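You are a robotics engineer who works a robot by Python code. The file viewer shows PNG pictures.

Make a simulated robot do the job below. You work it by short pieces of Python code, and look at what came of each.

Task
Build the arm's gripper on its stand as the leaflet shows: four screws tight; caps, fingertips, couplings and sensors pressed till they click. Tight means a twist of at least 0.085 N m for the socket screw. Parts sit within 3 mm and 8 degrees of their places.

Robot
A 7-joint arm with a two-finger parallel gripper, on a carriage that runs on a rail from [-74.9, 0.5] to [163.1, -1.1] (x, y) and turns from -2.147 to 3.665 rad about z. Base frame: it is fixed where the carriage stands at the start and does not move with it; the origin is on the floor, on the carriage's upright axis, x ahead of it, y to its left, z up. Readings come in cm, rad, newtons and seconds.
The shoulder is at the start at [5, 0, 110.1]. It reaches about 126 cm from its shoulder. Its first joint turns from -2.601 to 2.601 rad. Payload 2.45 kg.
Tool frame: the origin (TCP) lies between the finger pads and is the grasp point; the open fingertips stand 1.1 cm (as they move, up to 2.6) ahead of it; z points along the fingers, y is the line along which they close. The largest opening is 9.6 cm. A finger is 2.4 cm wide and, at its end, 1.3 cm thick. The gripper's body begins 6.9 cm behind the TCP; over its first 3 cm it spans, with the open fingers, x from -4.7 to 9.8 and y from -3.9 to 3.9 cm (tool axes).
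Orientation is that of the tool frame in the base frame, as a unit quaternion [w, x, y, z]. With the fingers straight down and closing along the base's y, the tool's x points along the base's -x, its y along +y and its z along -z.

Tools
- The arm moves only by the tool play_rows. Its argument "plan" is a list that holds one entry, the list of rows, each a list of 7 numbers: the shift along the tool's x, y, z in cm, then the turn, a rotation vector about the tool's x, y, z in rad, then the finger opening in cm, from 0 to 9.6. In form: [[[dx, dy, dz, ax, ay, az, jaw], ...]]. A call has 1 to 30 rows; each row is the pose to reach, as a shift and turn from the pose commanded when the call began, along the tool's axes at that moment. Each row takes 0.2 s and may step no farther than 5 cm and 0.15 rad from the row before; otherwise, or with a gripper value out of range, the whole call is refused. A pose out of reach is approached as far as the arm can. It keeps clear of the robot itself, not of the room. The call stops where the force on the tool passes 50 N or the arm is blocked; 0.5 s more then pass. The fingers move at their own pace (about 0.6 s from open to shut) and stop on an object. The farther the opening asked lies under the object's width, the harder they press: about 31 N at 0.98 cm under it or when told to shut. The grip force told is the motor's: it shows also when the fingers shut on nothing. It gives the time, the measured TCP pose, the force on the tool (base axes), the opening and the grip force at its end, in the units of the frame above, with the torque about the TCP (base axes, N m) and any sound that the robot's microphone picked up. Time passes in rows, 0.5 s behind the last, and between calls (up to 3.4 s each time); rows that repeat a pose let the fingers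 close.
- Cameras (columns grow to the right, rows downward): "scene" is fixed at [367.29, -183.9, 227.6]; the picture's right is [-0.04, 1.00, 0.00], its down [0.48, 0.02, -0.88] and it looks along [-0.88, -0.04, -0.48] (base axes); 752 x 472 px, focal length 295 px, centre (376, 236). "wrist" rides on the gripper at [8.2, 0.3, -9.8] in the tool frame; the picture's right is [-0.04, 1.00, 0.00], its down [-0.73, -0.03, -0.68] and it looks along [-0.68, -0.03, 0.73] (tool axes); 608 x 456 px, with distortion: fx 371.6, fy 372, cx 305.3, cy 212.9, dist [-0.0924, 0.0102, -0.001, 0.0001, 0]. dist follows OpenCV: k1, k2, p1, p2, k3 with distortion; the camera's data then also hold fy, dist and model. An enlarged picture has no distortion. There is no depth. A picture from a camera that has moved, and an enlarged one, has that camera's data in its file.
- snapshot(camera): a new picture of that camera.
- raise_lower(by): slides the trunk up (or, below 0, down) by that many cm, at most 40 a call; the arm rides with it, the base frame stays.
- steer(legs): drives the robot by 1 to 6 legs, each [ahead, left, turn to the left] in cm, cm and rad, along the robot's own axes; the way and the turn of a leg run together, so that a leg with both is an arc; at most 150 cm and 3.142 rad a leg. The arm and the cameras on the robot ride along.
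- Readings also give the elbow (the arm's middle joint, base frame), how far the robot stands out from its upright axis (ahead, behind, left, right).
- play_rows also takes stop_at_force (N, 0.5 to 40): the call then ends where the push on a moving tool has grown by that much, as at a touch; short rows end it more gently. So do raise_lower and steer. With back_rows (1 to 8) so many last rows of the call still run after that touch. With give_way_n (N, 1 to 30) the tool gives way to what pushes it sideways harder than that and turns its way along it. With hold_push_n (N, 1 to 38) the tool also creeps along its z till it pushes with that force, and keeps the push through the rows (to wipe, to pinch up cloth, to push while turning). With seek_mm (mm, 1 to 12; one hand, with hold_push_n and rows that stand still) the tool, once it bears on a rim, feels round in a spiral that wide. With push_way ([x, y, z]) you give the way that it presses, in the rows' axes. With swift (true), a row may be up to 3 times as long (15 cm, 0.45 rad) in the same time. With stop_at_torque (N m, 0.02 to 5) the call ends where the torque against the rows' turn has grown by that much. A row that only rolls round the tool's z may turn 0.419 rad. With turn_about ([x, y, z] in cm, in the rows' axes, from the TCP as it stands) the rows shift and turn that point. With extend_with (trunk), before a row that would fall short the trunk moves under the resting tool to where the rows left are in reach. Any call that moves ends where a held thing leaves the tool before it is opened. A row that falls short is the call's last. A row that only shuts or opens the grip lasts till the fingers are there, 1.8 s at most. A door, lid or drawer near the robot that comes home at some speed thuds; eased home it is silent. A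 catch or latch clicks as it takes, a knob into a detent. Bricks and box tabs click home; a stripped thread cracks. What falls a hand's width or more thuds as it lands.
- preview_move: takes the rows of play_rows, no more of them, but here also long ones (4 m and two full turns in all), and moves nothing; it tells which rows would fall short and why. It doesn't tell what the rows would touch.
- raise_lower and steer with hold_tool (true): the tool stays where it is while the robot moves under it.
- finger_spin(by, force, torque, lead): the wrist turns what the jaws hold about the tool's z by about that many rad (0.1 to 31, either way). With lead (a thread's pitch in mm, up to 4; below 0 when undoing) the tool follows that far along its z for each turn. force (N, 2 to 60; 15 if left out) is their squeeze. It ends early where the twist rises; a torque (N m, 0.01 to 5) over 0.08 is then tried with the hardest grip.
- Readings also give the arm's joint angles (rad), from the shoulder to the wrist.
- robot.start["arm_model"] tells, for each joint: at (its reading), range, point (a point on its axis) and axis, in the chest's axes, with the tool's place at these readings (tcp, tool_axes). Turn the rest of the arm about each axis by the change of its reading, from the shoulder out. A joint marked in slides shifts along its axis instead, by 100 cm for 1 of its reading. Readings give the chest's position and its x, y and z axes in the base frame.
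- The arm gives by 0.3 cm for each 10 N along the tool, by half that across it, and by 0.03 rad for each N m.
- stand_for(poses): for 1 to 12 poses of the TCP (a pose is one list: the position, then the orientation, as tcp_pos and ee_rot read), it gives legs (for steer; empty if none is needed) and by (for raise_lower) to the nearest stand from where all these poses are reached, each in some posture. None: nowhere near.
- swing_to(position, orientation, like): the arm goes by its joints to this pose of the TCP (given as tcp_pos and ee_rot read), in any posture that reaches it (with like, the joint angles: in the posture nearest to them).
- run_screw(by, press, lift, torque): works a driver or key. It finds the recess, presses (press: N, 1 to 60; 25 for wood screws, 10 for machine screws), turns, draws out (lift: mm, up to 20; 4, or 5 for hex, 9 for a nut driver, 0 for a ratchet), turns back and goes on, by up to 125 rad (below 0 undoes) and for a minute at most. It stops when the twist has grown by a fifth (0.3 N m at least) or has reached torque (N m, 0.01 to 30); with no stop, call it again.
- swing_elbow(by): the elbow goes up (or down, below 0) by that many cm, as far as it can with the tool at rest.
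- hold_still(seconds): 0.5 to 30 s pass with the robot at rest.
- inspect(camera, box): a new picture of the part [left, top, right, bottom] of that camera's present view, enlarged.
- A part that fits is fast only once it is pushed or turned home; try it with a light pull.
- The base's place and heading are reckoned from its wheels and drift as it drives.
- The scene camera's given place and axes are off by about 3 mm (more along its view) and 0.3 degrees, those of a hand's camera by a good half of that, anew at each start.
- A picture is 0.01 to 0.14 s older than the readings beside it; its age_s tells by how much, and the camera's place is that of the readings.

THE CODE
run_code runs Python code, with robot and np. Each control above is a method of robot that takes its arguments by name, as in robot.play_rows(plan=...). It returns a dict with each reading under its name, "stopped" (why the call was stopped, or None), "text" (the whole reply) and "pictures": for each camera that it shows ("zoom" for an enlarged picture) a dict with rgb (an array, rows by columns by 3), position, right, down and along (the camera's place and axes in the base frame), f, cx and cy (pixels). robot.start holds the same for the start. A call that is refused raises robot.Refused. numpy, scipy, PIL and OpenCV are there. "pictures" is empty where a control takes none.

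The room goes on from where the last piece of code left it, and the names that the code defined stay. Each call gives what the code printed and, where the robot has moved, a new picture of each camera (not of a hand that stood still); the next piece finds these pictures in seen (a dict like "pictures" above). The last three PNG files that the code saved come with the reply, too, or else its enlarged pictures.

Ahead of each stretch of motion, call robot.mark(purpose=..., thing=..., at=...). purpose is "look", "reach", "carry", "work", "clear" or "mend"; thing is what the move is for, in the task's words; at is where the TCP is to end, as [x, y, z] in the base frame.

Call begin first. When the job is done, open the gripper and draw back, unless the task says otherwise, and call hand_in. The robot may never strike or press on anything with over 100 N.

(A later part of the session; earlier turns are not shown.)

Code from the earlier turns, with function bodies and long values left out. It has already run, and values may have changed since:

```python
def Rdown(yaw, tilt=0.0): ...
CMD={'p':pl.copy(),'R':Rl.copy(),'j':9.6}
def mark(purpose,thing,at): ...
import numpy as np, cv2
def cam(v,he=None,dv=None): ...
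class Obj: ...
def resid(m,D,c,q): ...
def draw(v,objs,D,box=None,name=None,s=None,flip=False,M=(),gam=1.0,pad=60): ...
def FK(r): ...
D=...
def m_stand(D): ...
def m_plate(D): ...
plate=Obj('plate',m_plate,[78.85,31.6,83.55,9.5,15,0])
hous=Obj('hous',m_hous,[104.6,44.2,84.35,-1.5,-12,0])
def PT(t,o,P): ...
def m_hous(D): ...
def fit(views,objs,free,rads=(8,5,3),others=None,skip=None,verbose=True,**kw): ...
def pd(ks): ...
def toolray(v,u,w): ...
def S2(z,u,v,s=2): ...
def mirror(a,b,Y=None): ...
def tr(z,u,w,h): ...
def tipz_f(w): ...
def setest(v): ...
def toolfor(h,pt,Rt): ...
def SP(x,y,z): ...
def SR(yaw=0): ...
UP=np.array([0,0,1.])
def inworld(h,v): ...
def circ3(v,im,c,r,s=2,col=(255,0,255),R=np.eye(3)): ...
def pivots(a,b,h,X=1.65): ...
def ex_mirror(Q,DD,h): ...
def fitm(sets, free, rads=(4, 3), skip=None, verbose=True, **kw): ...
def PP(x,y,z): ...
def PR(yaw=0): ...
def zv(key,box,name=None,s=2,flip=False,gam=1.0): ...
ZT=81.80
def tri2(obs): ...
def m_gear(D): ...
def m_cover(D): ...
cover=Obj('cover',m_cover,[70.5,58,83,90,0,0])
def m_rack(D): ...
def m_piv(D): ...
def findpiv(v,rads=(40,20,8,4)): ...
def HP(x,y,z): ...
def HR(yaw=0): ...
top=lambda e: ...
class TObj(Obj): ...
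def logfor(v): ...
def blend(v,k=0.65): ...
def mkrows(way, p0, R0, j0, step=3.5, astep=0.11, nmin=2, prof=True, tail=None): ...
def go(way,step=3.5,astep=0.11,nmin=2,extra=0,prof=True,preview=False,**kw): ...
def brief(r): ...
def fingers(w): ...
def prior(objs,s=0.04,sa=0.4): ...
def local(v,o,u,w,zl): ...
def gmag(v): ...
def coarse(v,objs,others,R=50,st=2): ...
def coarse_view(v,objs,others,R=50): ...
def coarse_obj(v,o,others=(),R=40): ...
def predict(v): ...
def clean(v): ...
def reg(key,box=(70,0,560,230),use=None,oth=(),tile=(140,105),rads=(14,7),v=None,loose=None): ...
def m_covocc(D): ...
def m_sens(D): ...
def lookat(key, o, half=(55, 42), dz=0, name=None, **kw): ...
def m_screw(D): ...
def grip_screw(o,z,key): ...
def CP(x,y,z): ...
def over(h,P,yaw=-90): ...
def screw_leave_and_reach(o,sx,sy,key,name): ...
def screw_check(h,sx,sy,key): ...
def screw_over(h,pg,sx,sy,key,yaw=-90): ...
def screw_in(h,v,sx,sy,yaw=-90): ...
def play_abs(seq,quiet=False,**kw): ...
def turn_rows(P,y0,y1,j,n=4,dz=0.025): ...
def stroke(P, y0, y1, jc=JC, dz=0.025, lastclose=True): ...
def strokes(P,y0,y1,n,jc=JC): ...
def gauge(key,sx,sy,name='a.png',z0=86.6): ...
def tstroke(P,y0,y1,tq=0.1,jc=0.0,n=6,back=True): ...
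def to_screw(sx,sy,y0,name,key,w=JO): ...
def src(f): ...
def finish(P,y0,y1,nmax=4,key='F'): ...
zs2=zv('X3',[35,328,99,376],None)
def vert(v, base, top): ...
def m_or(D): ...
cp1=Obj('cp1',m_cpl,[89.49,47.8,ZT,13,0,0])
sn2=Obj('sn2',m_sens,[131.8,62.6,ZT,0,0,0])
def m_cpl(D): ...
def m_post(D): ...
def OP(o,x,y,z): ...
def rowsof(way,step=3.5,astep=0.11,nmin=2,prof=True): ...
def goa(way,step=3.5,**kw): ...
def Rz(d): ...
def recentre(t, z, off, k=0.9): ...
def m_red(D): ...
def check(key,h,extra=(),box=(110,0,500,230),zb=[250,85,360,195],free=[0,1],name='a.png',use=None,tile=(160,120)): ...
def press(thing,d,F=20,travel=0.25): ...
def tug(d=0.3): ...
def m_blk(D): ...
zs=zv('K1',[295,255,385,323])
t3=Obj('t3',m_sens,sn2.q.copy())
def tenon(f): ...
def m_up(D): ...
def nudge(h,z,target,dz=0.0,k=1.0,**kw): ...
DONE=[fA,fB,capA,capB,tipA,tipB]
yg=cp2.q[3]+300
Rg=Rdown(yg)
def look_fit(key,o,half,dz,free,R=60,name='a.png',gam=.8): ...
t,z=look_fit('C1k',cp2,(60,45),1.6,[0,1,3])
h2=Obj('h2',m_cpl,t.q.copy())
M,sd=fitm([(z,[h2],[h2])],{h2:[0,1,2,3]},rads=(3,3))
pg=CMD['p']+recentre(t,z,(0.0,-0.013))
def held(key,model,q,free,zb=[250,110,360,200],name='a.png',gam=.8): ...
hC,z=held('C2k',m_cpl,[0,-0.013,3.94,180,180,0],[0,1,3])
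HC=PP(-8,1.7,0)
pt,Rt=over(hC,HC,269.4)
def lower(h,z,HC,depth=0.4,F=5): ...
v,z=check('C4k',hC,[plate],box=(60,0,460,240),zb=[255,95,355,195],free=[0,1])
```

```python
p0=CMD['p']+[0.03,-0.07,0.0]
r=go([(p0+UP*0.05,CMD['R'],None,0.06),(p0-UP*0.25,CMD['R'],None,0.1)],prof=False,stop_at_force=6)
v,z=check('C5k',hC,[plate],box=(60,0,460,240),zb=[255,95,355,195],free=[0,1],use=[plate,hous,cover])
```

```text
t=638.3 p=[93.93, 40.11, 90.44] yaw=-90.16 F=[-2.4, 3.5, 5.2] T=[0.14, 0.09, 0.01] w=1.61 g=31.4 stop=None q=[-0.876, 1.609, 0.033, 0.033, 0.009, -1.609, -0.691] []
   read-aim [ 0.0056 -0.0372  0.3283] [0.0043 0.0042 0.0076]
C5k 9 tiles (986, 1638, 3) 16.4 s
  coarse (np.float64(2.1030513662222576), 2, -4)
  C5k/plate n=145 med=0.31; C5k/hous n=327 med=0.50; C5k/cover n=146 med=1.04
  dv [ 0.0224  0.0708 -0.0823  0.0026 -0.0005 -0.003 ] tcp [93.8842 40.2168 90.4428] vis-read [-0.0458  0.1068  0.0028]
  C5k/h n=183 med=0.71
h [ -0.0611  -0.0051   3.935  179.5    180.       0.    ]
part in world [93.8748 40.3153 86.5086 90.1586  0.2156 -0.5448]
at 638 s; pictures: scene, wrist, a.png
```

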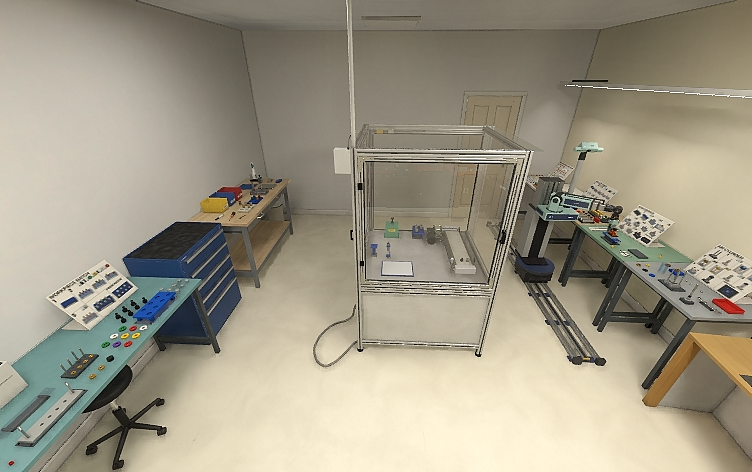

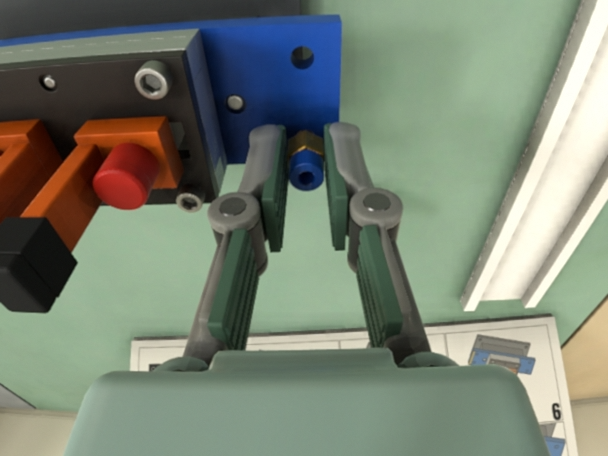

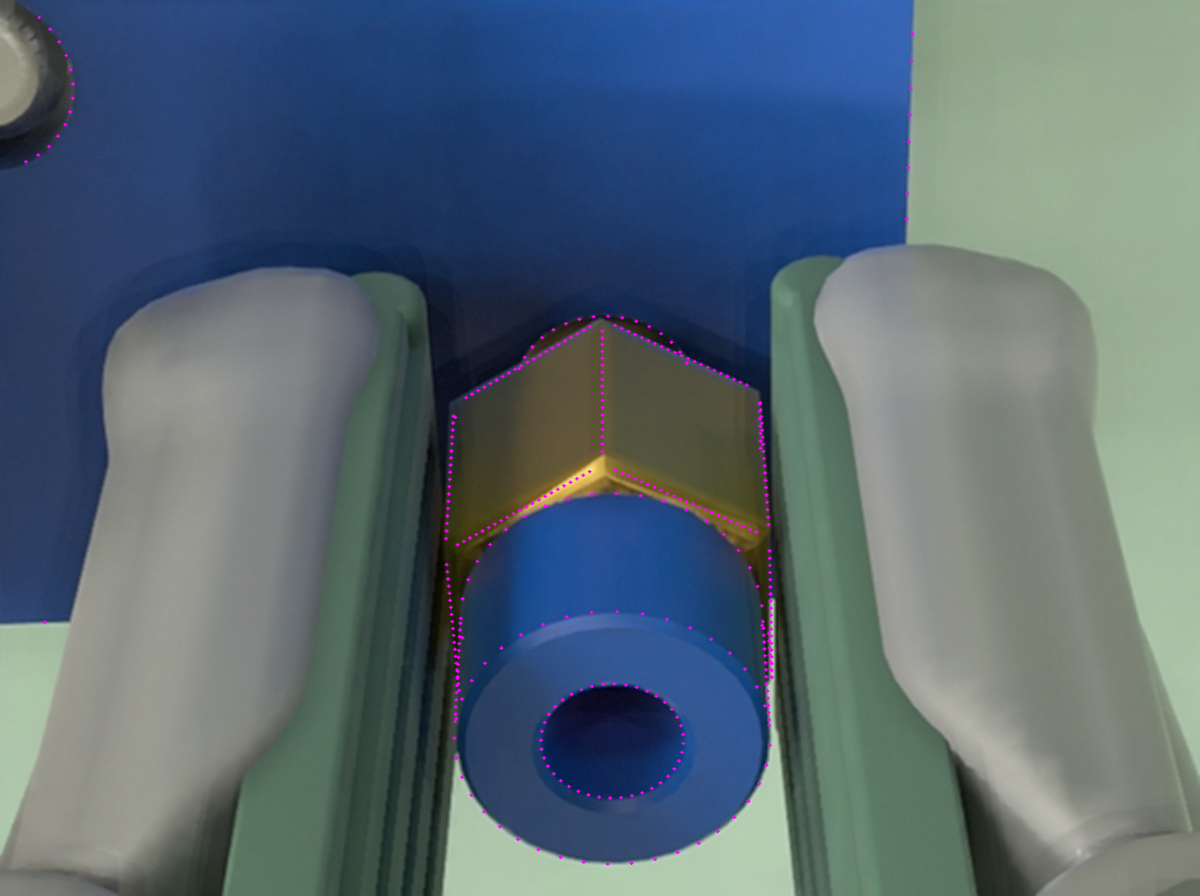

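```python
p0=CMD['p']+[-0.035,0.08,0]; mark('work','coupling',[p0[0],p0[1],89.89])
r=go([(p0-UP*0.05,CMD['R'],None,0.1),(p0-UP*0.65,CMD['R'],None,0.11)],prof=False,stop_at_force=14)
v,z=check('C6k',hC,[plate],box=(60,0,460,240),zb=[255,95,355,195],free=[0,1],use=[plate,hous,cover])
```

```text
t=640.0 p=[93.95, 40.09, 90.12] yaw=-90.16 F=[-0.6, -0.3, 8.4] T=[-0.02, 0.05, -0.02] w=1.61 g=30.9 stop=None q=[-0.88, 1.599, 0.033, 0.033, 0.005, -1.599, -0.689] ['heard: snap']
   read-aim [ 0.0606 -0.1372  0.6583] [0.0014 0.0014 0.0076]
C6k 9 tiles (986, 1638, 3) 15.2 s
  coarse (np.float64(2.092248817564912), -2, -2)
  C6k/plate n=134 med=0.32; C6k/hous n=320 med=0.44; C6k/cover n=137 med=1.25
  dv [-0.0122  0.1001 -0.0734  0.0027 -0.0009 -0.0038] tcp [93.8816 40.2342 89.8947] vis-read [-0.0684  0.1442 -0.2253]
  C6k/h n=180 med=0.66
h [ -0.0619  -0.0049   3.935  179.5    180.       0.    ]
part in world [93.8763 40.3207 85.9602 90.1485  0.1537 -0.36  ]
at 640 s; pictures: scene, wrist, a.png
```

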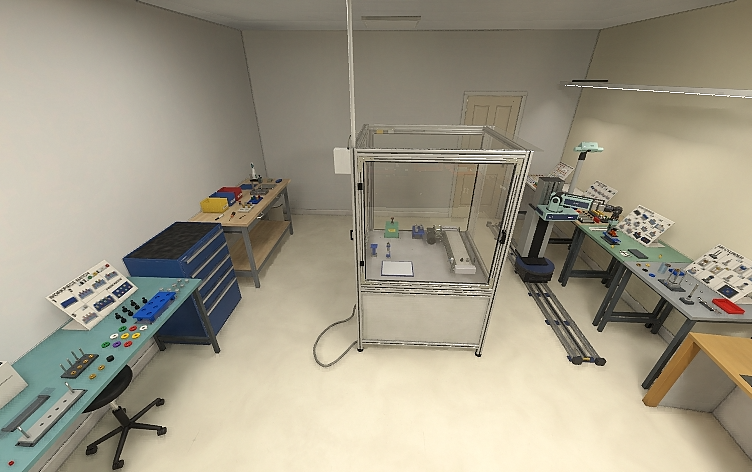

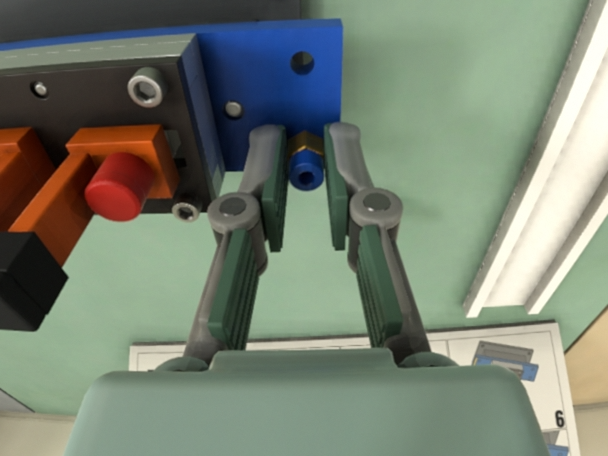

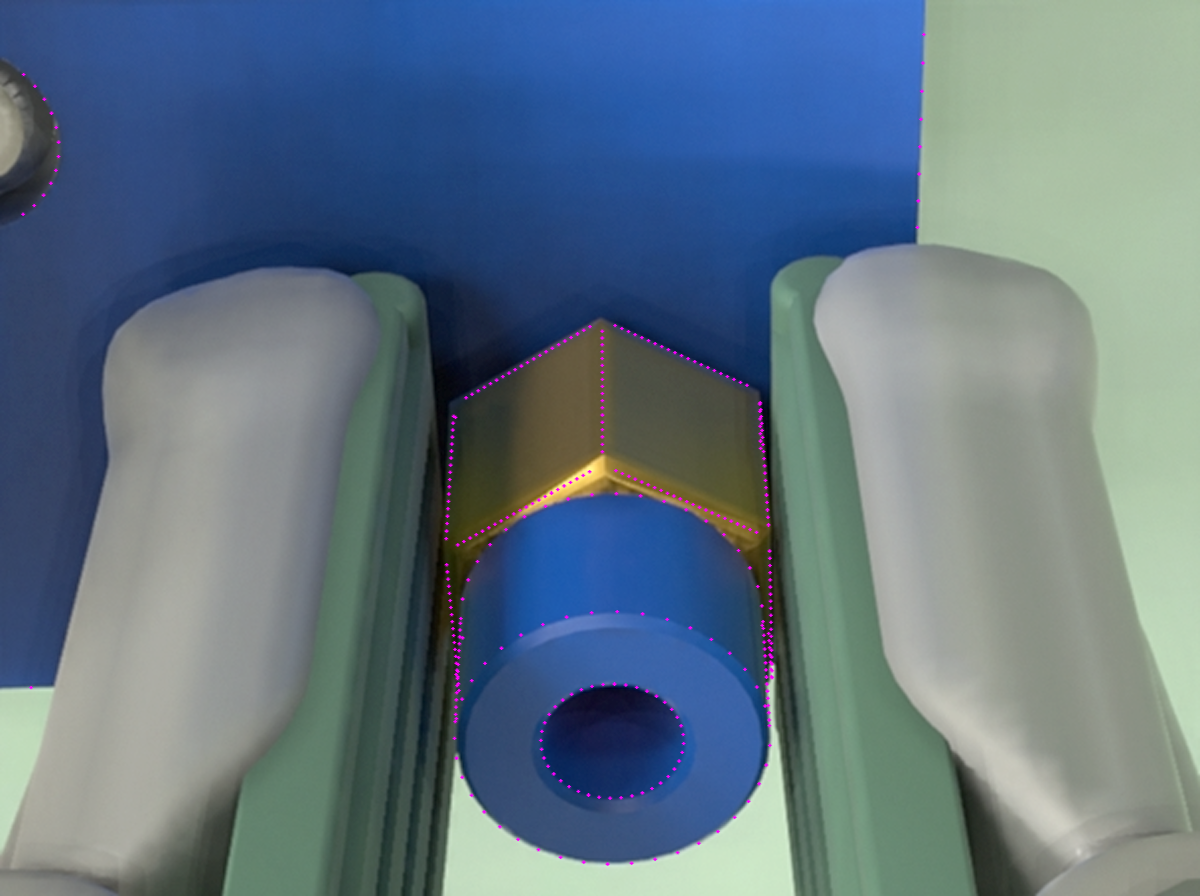

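```python
cplA=Obj('cplA',m_cpl,[93.89,40.28,85.95,90,0,0]); DONE.append(cplA)
p0=CMD['p']+UP*0.4; R0=CMD['R'].copy()
mark('clear','coupling',p0+UP*2.5)
go([(p0,R0,0.2)],nmin=1,prof=False); go([(p0,R0,2.6)],nmin=2,extra=0)
CMD['p'][:2]=cam(v)[2][:2]; p0=CMD['p'].copy()
yg=cp1.q[3]+240; Rg=Rdown(yg); pg=cp1.q[:3]+UP*(1.2+2.75)
mark('reach','coupling',pg)
r=goa([(p0+UP*2.4,R0,2.6,1.1),(p0+[-2.2,4.0,2.6],Rdown(260),2.8),(pg+UP*3.2+[0.1,-0.2,0],Rg,3.0,2.0),(pg+UP*1.4,Rg,None,0.9),(pg,Rg,None,0.5)],step=3.0)
t,z=look_fit('C7k',cp1,(60,45),1.6,[0,1,3])
```

```text
t=640.5 p=[93.95, 40.09, 90.1] yaw=-90.24 F=[-0.6, 0.1, 0.6] T=[0.01, 0.01, 0.04] w=1.61 g=30.7 stop=None q=[-0.88, 1.599, 0.033, 0.033, 0.005, -1.6, -0.689] []
   read-aim [ 0.0606 -0.1372  0.2383] [0.0028 0.0028 0.0062]
t=641.3 p=[93.95, 40.09, 90.11] yaw=-90.24 F=[-0.2, 0.0, -0.5] T=[0.0, 0.0, -0.06] w=2.64 g=0.3 stop=None q=[-0.88, 1.599, 0.033, 0.033, 0.005, -1.6, -0.689] ['mean force: [-0.19, 0.01, 0.08]']
   read-aim [ 0.0606 -0.1372  0.2483] [0.0028 0.0028 0.0062]
t=644.1 p=[89.48, 47.66, 85.85] yaw=-109.63 F=[-0.4, 0.6, 0.4] T=[-0.01, 0.03, -0.04] w=3.01 g=0.0 stop=None q=[-1.026, 1.525, 0.051, 0.051, 0.007, -1.525, -0.204] []
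   read-aim [-0.0081 -0.1582  0.1   ] [ 0.0014  0.0084 -0.0011]
(np.float64(2.3721108586997084), -12, 4)
  C7k/t n=207 med=0.54
t [89.5807 47.8074 81.8    12.5543  0.      0.    ]
in tool [-0.0592 -0.1605  3.9921] [89.4285 47.7964 85.7928] [89.4881 47.8182 85.75  ]
at 644 s; pictures: scene, wrist, a.png
```

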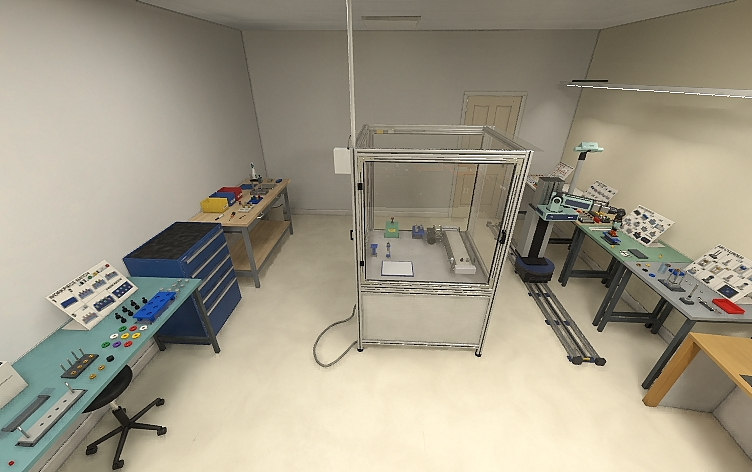

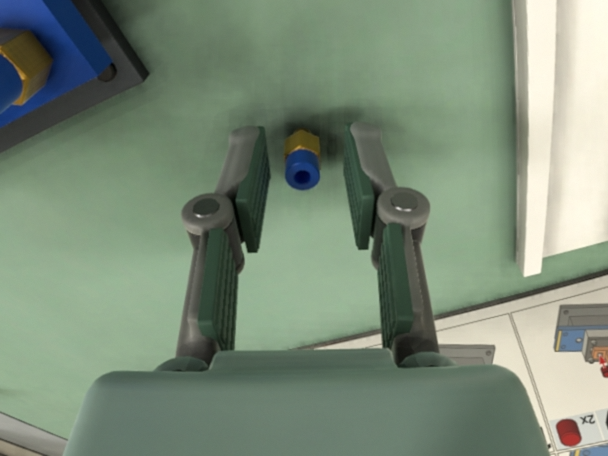

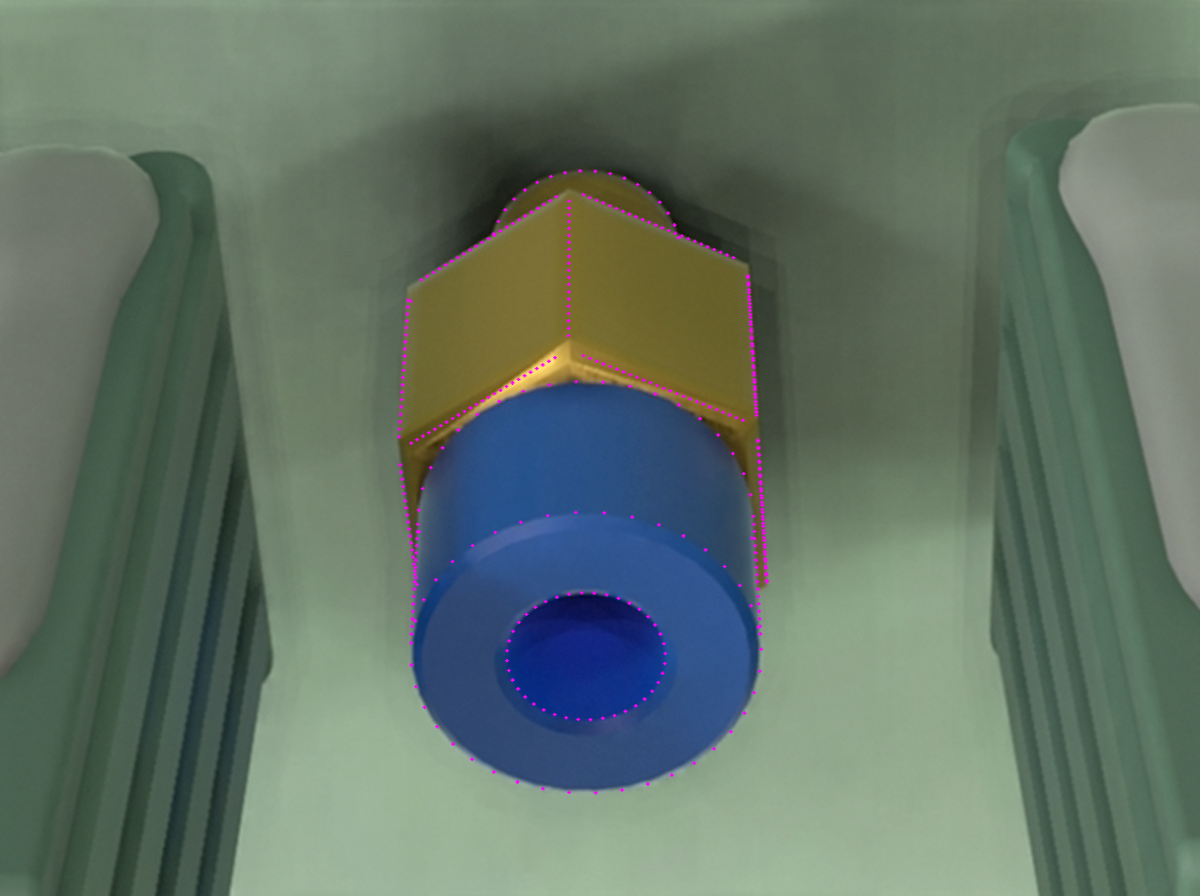

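```python
pg=CMD['p']+recentre(t,z,(0.0,-0.013))
r=go([(pg,Rg,2.5),(pg,Rg,0.2)],nmin=3,extra=1,prof=False)
hC,z=held('C8k',m_cpl,[0,-0.013,3.97,178,180,0],[0,1,3],name='b.png')
HC=PP(-8,-1.7,0)+[-0.015,0.04,0]; pt,Rt=over(hC,HC,269.4+(hC.q[3]-180)); print(HC,pt)
mark('carry','coupling',pt-UP*0.85)
r=goa([(pg+UP*2.5,Rdown(yg+1),None,1.8),(np.array([90.0,43.5,93.0]),Rdown(260)),(np.array([92.6,37.5,93.6]),Rt),(pt+[-0.2,0,1.6],Rt,None,1.2),(pt+UP*0.55,Rt,None,0.35)],step=3.0)
v,z=check('C9k',hC,[plate],box=(60,0,460,240),zb=[255,95,355,195],free=[0,1])
print('hole',HC)
```

```text
t=645.4 p=[89.68, 47.66, 85.96] yaw=-109.63 F=[0.0, 0.3, 0.8] T=[0.01, 0.0, 0.01] w=1.59 g=30.8 stop=None q=[-1.025, 1.525, 0.052, 0.052, 0.007, -1.527, -0.208] []
   read-aim [ 0.049 -0.164  0.21 ] [ 0.0014  0.0084 -0.0011]
(np.float64(2.322031890373681), 0, -6)
  C8k/h n=208 med=0.57
h [  0.0442  -0.0121   3.97   177.9377 180.       0.    ]
  C8k/h2 n=209 med=0.59
h2 [ -0.0174  -0.0138   4.0846 177.706  179.9632  -0.3056]
[0.0218 0.0071 0.0393 0.5512 0.1926 0.2577]
world [89.5716 47.7799 81.8736 72.4246  0.2322 -0.0542]
[93.846  36.8823 86.8026] [93.8359 36.927  90.7726]
t=648.0 p=[93.92, 36.72, 91.46] yaw=-92.84 F=[0.2, 0.2, 0.1] T=[-0.04, 0.0, 0.0] w=1.59 g=31.0 stop=None q=[-0.836, 1.632, 0.021, 0.021, 0.005, -1.639, -0.688] []
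   read-aim [ 0.0841 -0.207   0.1374] [ 0.0002  0.0085 -0.0031]
C9k 9 tiles (986, 1638, 3) 13.9 s
  coarse (np.float64(2.0937993159157076), 4, -6)
  C9k/plate n=93 med=0.66; C9k/hous n=246 med=0.58; C9k/stand n=110 med=0.97; C9k/cover n=119 med=1.05
  dv [ 0.0242  0.0575  0.0188  0.0004 -0.0012 -0.0003] tcp [93.8856 36.9195 91.4918] vis-read [-0.0344  0.1995  0.0318]
  C9k/h n=192 med=0.61
h [  0.0441  -0.0131   3.97   177.9377 180.       0.    ]
part in world [93.8725 36.8752 87.5218 89.157   0.3454 -0.0008]
hole [93.846  36.8823 86.8026]
at 648 s; pictures: scene, wrist, b.png, a.png
```

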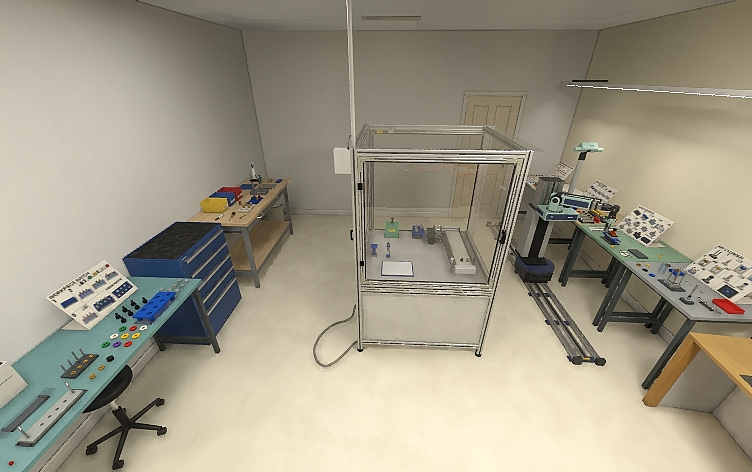

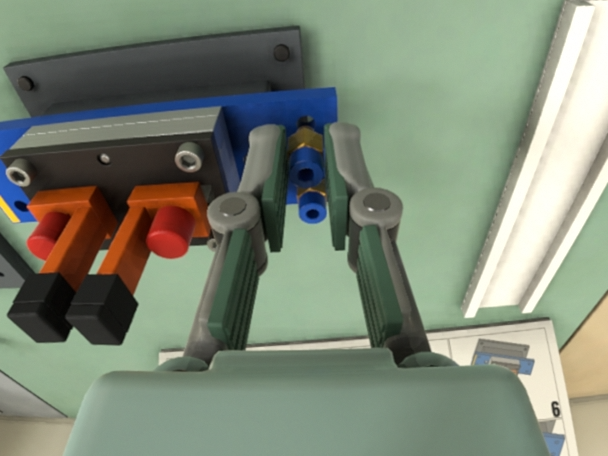

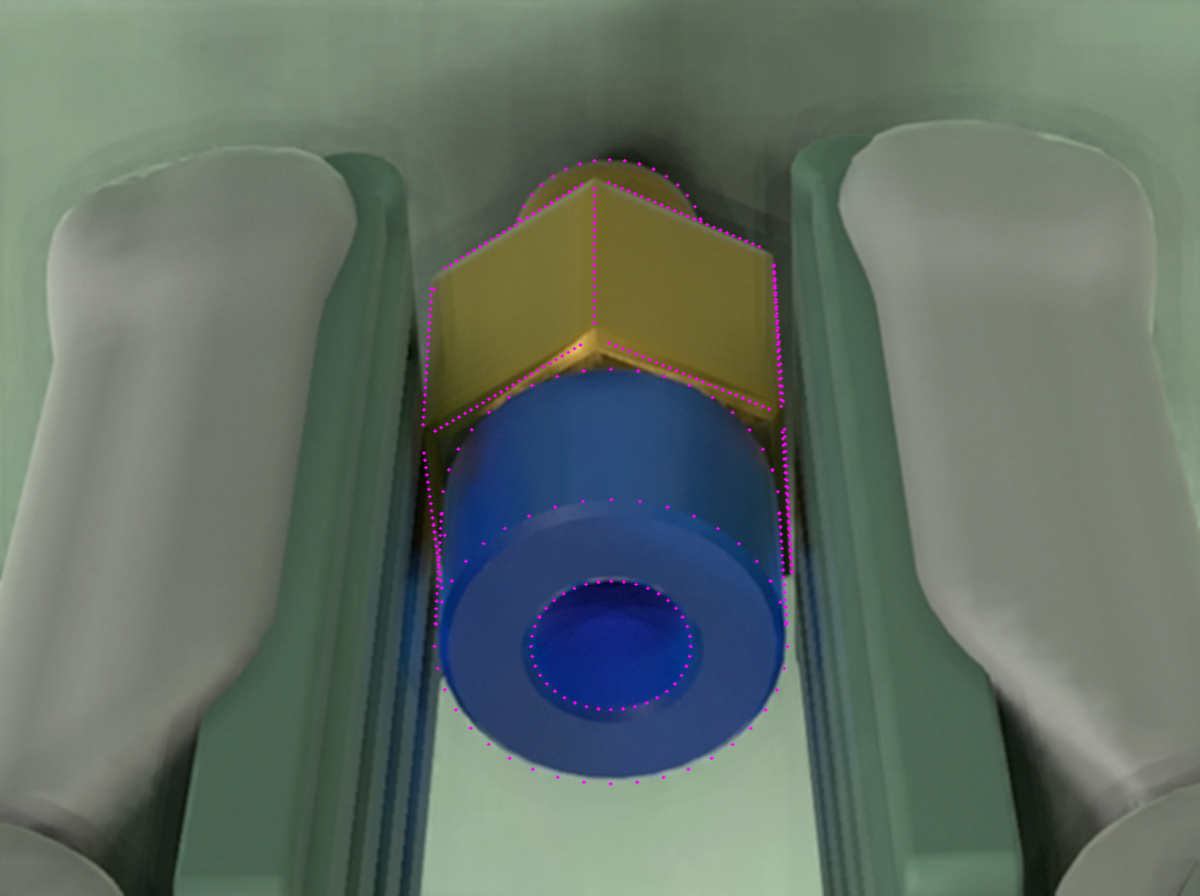

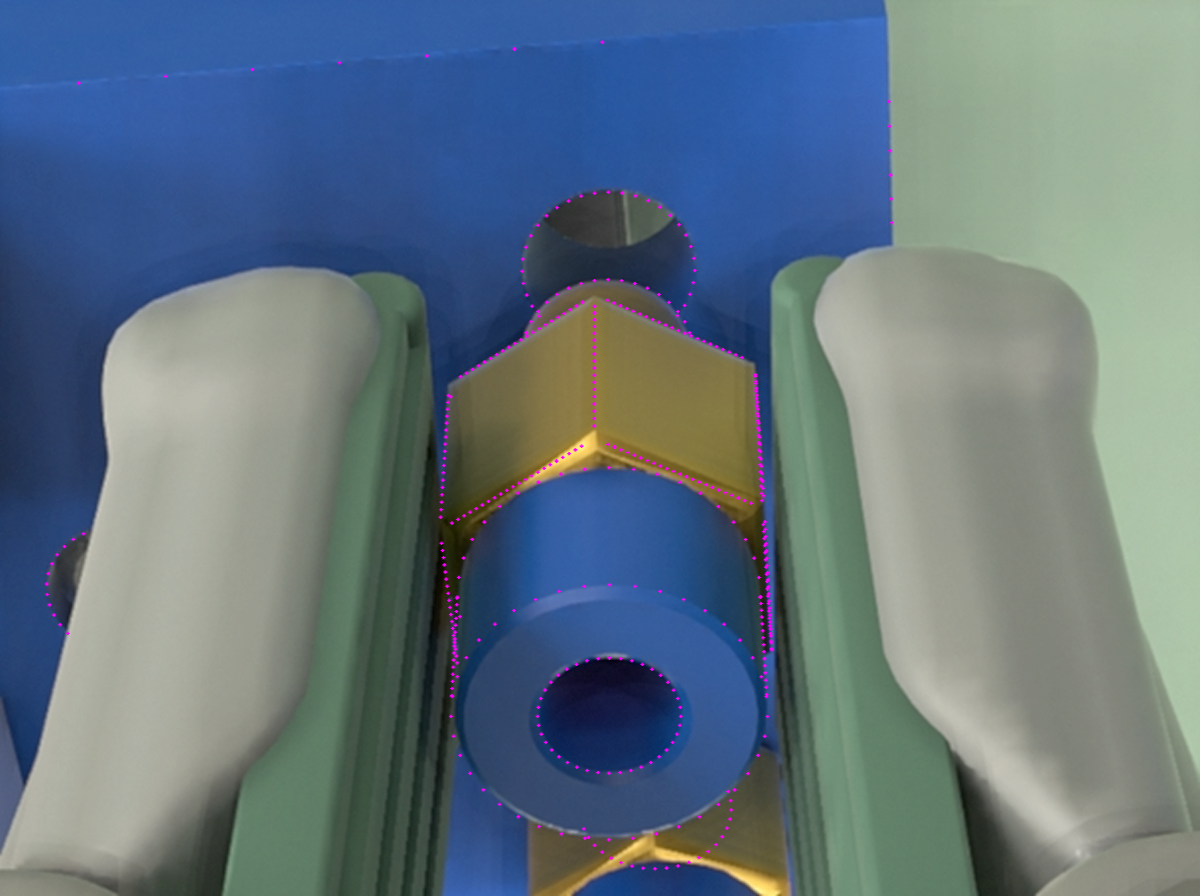

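```python
hC.q[2]=4.06; fitm([(z,[hC],[hC])],{hC:[0,1]},rads=(4,3))
HC=np.array([93.855,36.87,86.80])
r=lower(hC,z,HC,depth=0.42,F=6)
v,z=check('C10k',hC,[plate],box=(60,0,460,240),zb=[255,95,355,195],free=[0,1],use=[plate,hous,cover])
```

```text
C9k/h n=160 med=0.88
h [  0.009   -0.0132   4.06   177.9377 180.       0.    ]
shift [-0.0188 -0.0403  0.    ] gap 0.6318293142526272
t=650.5 p=[93.92, 36.72, 90.58] yaw=-92.27 F=[0.6, 0.3, -1.2] T=[0.01, -0.02, -0.04] w=1.59 g=31.5 stop=stopped in row 8: the force on the tool changed by as much as was asked; the commanded pose now lies on the row's line, as far along as the tool got q=[-0.836, 1.614, 0.021, 0.021, 0.005, -1.62, -0.695] []
   read-aim [ 0.1028 -0.1666  0.3093] [0.0016 0.007  0.0069]
C10k 9 tiles (986, 1638, 3) 12.6 s
  coarse (np.float64(2.3562782686637203), 2, 2)
  C10k/plate n=76 med=0.30; C10k/hous n=221 med=0.58; C10k/cover n=105 med=0.74
  dv [-0.0009 -0.025  -0.0658  0.0016 -0.0002  0.0004] tcp [93.8515 36.8818 90.566 ] vis-read [-0.0685  0.1618 -0.014 ]
  C10k/h n=185 med=0.65
h [ -0.0234  -0.0102   4.06   177.9377 180.       0.    ]
part in world [93.8404 36.9138 86.506  89.7268  0.3127 -0.1269]
at 650 s; pictures: scene, wrist, a.png
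```

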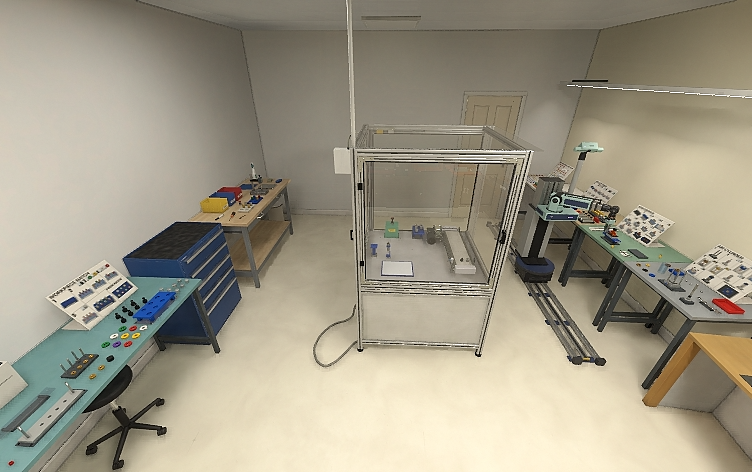

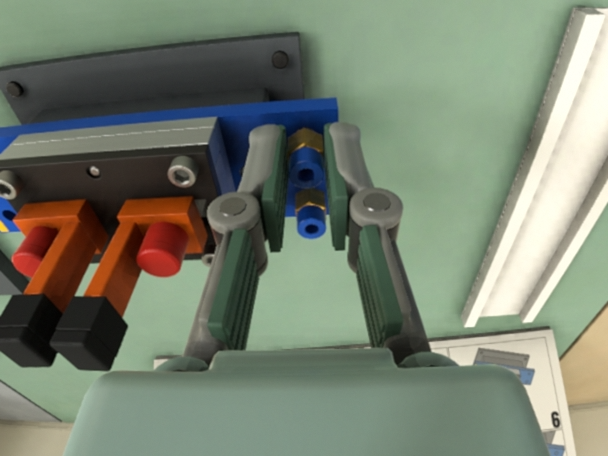

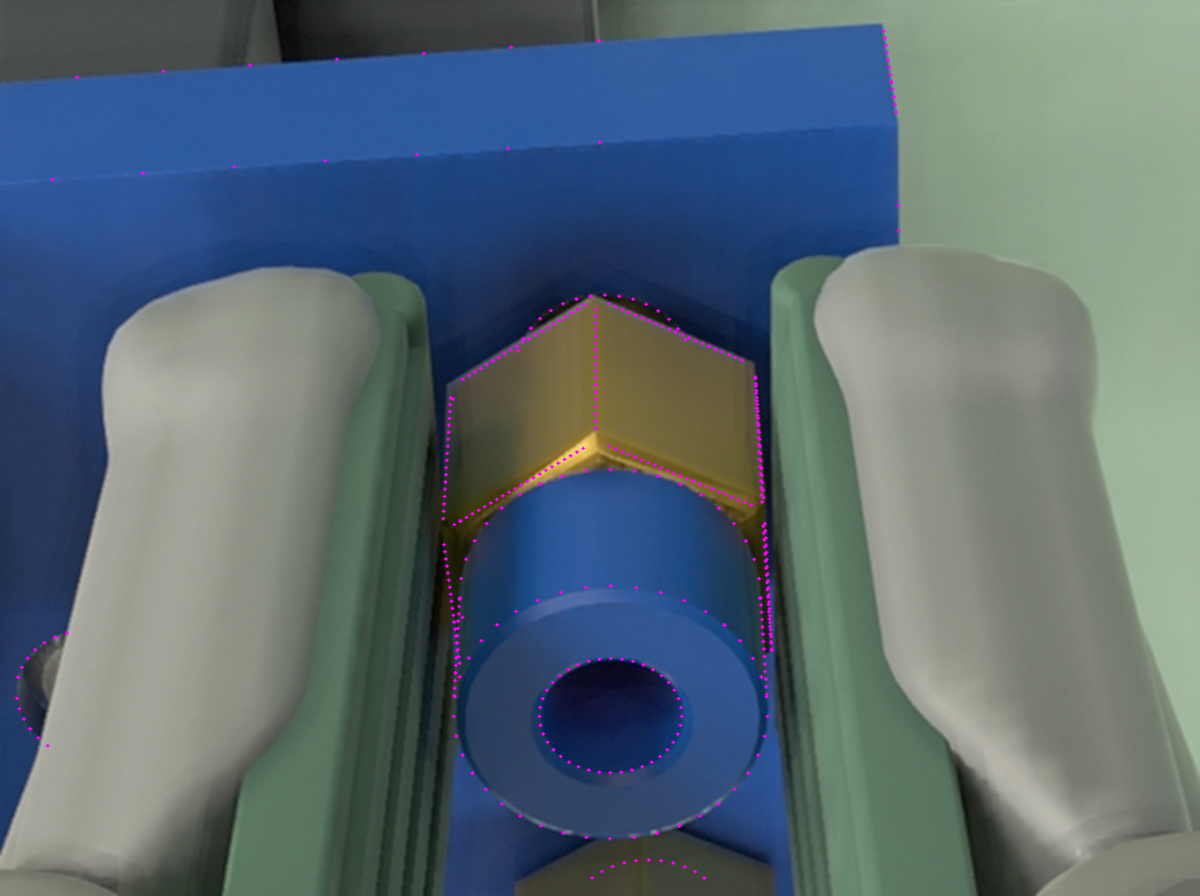

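```python
CMD['p']=cam(v)[2].copy()
r=press('coupling',1.02,F=15,travel=0.55)
v,z=check('C11k',hC,[plate],box=(60,0,460,240),zb=[255,95,355,195],free=[0,1],use=[plate,hous,cover])
```

```text
t=652.6 p=[93.85, 36.73, 90.16] yaw=-92.27 F=[0.1, 0.5, 10.7] T=[0.04, -0.05, 0.02] w=1.59 g=30.6 stop=None q=[-0.836, 1.602, 0.021, 0.021, 0.005, -1.606, -0.695] ['heard: snap']
   read-aim [-0.0015 -0.1518  0.614 ] [0. 0. 0.]
C11k 9 tiles (986, 1638, 3) 13.7 s
  coarse (np.float64(2.33733802734927), 6, -4)
  C11k/plate n=67 med=0.42; C11k/hous n=213 med=0.51; C11k/cover n=99 med=0.88
  dv [ 0.0281  0.0629 -0.0078  0.002   0.0005 -0.0013] tcp [93.8538 36.8694 89.9821] vis-read [ 0.0038  0.1394 -0.1779]
  C11k/h n=185 med=0.60
h [ -0.0251  -0.007    4.06   177.9377 180.       0.    ]
part in world [93.838  36.9038 85.9222 89.8296  0.3351 -0.1333]
at 653 s; pictures: scene, wrist, a.png
```

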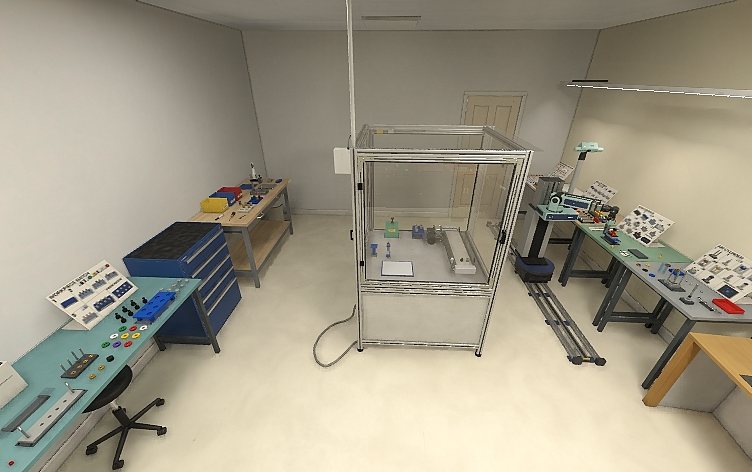

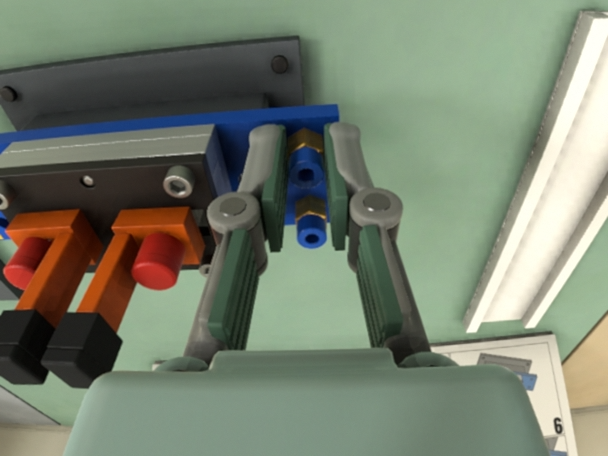

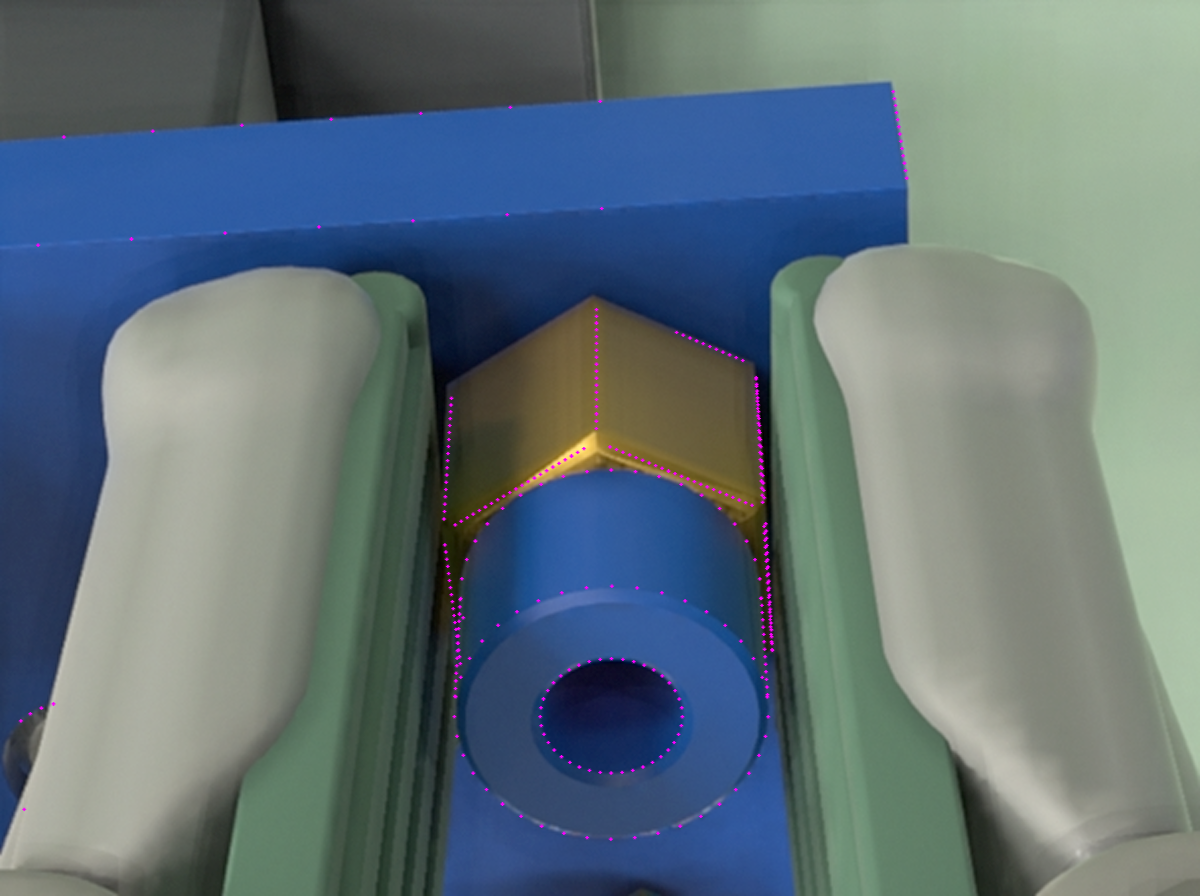

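```python
cplB=Obj('cplB',m_cpl,[93.85,36.87,85.95,90,0,0]); DONE.append(cplB)
p0=CMD['p']+UP*0.45; R0=CMD['R'].copy()
mark('clear','coupling',p0+UP*2.5)
play_abs([(p0,R0,0.2),(p0,R0,1.6),(p0,R0,2.6),(p0,R0,2.6)])
p0=CMD['p'].copy()
Rg=Rdown(269.4); pg=sn2.q[:3]+UP*(1.35+2.75)
mark('reach','sensor',pg)
way=[(p0+UP*2.6,R0,2.6,1.2),(p0+[0,6.5,4.2],Rg,2.8),(np.array([101,49,96]),Rg),(pg+[-4,-2,7],Rg,3.2),(pg+UP*3.8,Rg,3.2,2.0),(pg+UP*1.6,Rg,None,1.0),(pg,Rg,None,0.5)]
r=goa(way,step=3.6)
t,z=look_fit('S1',sn2,(66,50),2.0,[0,1])
h2=Obj('h2',m_sens,t.q.copy()); M,sd=fitm([(z,[h2],[h2])],{h2:[0,1,2]},rads=(3,3)); print(sd)
```

```text
t=653.5 p=[93.85, 36.72, 90.17] yaw=-92.27 F=[0.0, 0.4, 0.0] T=[0.01, 0.01, -0.03] w=2.54 g=0.0 stop=None q=[-0.836, 1.602, 0.021, 0.021, 0.005, -1.607, -0.695] ['mean force: [0.25, 0.17, 0.15]']
t=658.8 p=[132.31, 62.7, 85.98] yaw=-90.81 F=[0.1, -0.7, -1.0] T=[0.02, -0.03, -0.01] w=3.18 g=0.0 stop=None q=[-0.723, 1.545, 0.248, 0.248, 0.0, -1.543, -0.836] []
   read-aim [ 0.1423 -0.399   0.08  ] [ 0.0014 -0.0014 -0.0037]
(np.float64(2.415938011347091), 2, -4)
  S1/t n=151 med=0.79
t [132.1538  63.0587  81.8      0.       0.       0.    ]
in tool [-0.1115  0.0791  4.1088] [132.2227  62.9339  85.9086] [132.1677  63.099   85.9   ]
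  S1/h2 n=151 med=0.65
h2 [132.1507  63.0097  81.8696   0.       0.       0.    ]
[0.0032 0.028  0.0391]
at 659 s; pictures: scene, wrist, a.png
```

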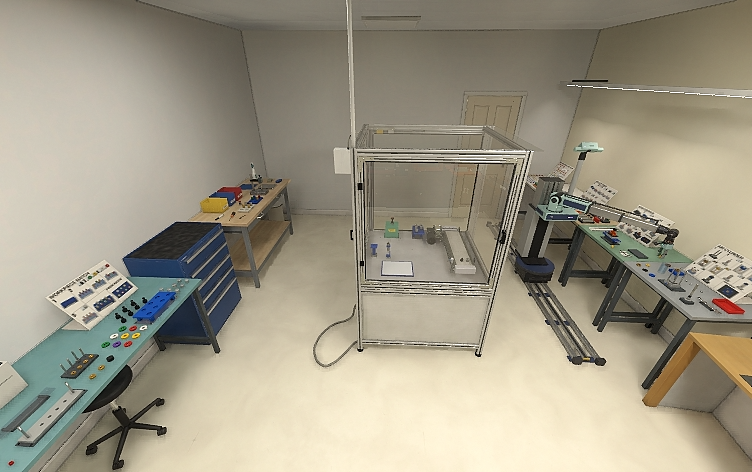

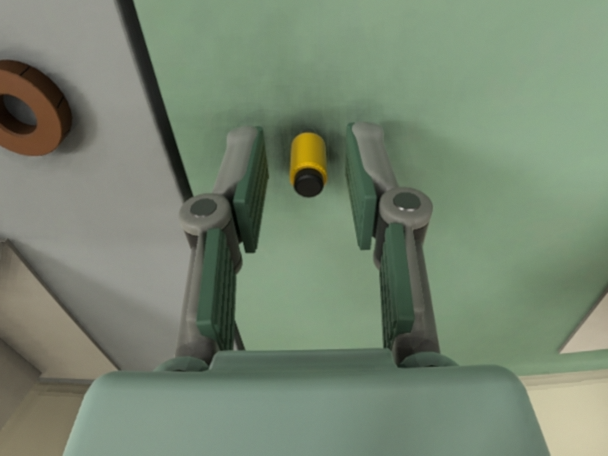

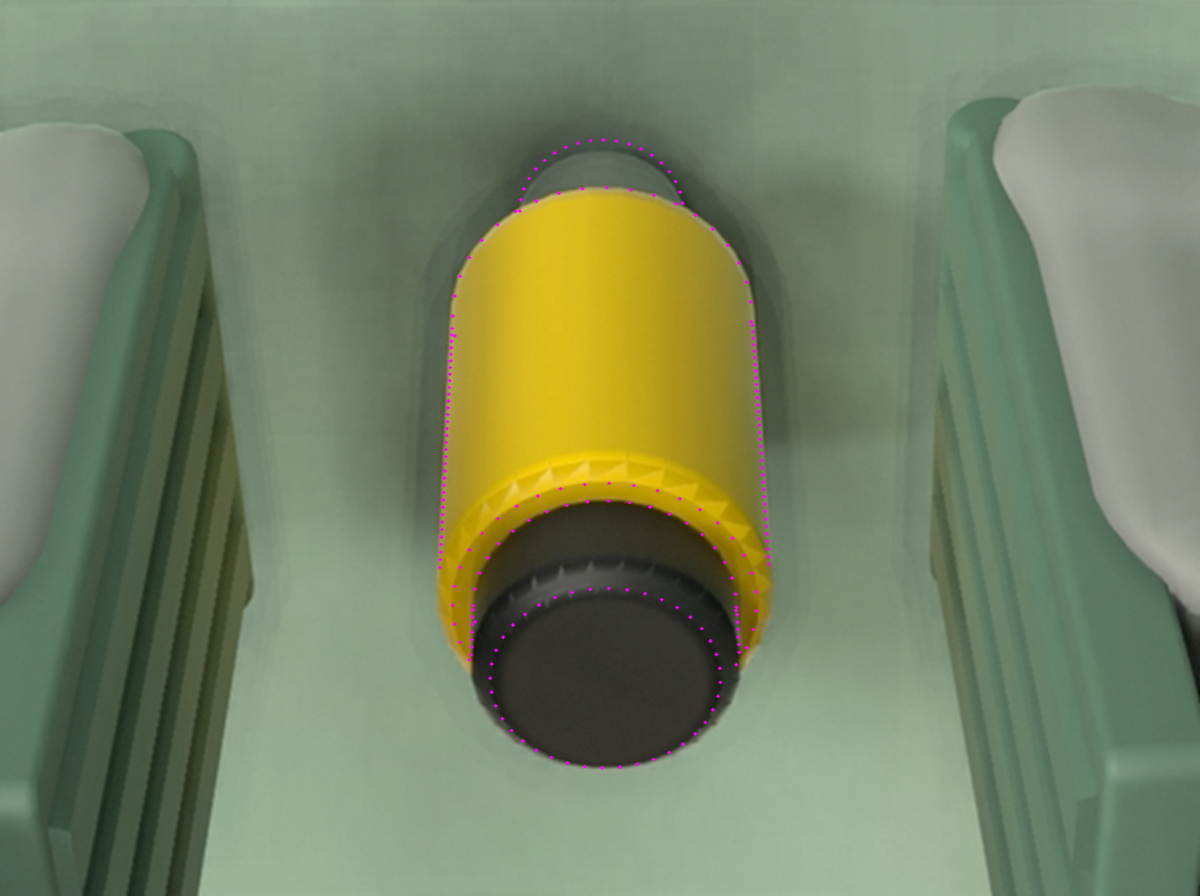

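```python
D.update(sebr=0.698,ser=0.399,se0=0.09)
def m_sens(D): return [('cyl',0,0,D['ser'],D['se0'],D['sel']),('cyl',0,0,D['sebr'],D['sel'],D['sel']+D['sebl'],0.07),('cyl',0,0,D['setr'],D['sel']+D['sebl'],D['sel']+D['sebl']+D['setl'],0.09)]
t.model=m_sens; sn2.model=m_sens; t3.model=m_sens
sd_=['se0','sel','sebl','setr','setl']; D0=dict(D); ta=Obj('ta',m_sens,[132.2707,63.1096,ZT,0,0,0])
fitm([(z,[t],[t]),(zs,[t3],[t3]),(zs2,[ta],[ta])],{t:[0,1],t3:[0,1],ta:[0,1]},rads=(4,3),dims=sd_,extra=lambda Q,DD,h:np.array([(DD[k]-D0[k])/0.01 for k in sd_])); print({k:round(float(D[k]),3) for k in sd_})
pg=CMD['p']+recentre(t,z,(0.0,-0.013))
r=go([(pg,Rg,2.4),(pg,Rg,0.2)],nmin=3,extra=1,prof=False)
hS,z=held('S2',m_sens,[0,-0.013,4.1,180,180,0],[0,1],zb=[245,110,365,205])
```

```text
S1/t n=150 med=0.48; K1/t3 n=163 med=0.89; X3/ta n=124 med=0.63
t [132.153   63.0671  81.8      0.       0.       0.    ]
t3 [132.1764  63.0836  81.8      0.       0.       0.    ]
ta [132.2906  63.1259  81.8      0.       0.       0.    ]
{'se0': 0.091, 'sel': 0.93, 'sebl': 2.168, 'setr': 0.549, 'setl': 0.479}
t=660.1 p=[132.18, 62.79, 86.0] yaw=-90.81 F=[0.8, -0.1, 0.1] T=[0.01, -0.02, 0.02] w=1.42 g=30.4 stop=None q=[-0.724, 1.545, 0.248, 0.248, 0.0, -1.543, -0.834] []
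   read-aim [ 0.0945 -0.4181  0.1   ] [ 0.0014 -0.0014 -0.0037]
(np.float64(2.3594282858580486), 0, 4)
  S2/h n=123 med=0.73
h [ -0.0385  -0.0173   4.1    180.     180.       0.    ]
  S2/h2 n=123 med=0.49
h2 [  0.0153  -0.0148   4.0098 180.     179.9862   0.1529]
[0.0303 0.01   0.0555 0.1873 0.2593]
world [132.1197  63.0677  81.8535  89.1997  -0.1853  -0.0473]
at 660 s; pictures: scene, wrist, a.png
```

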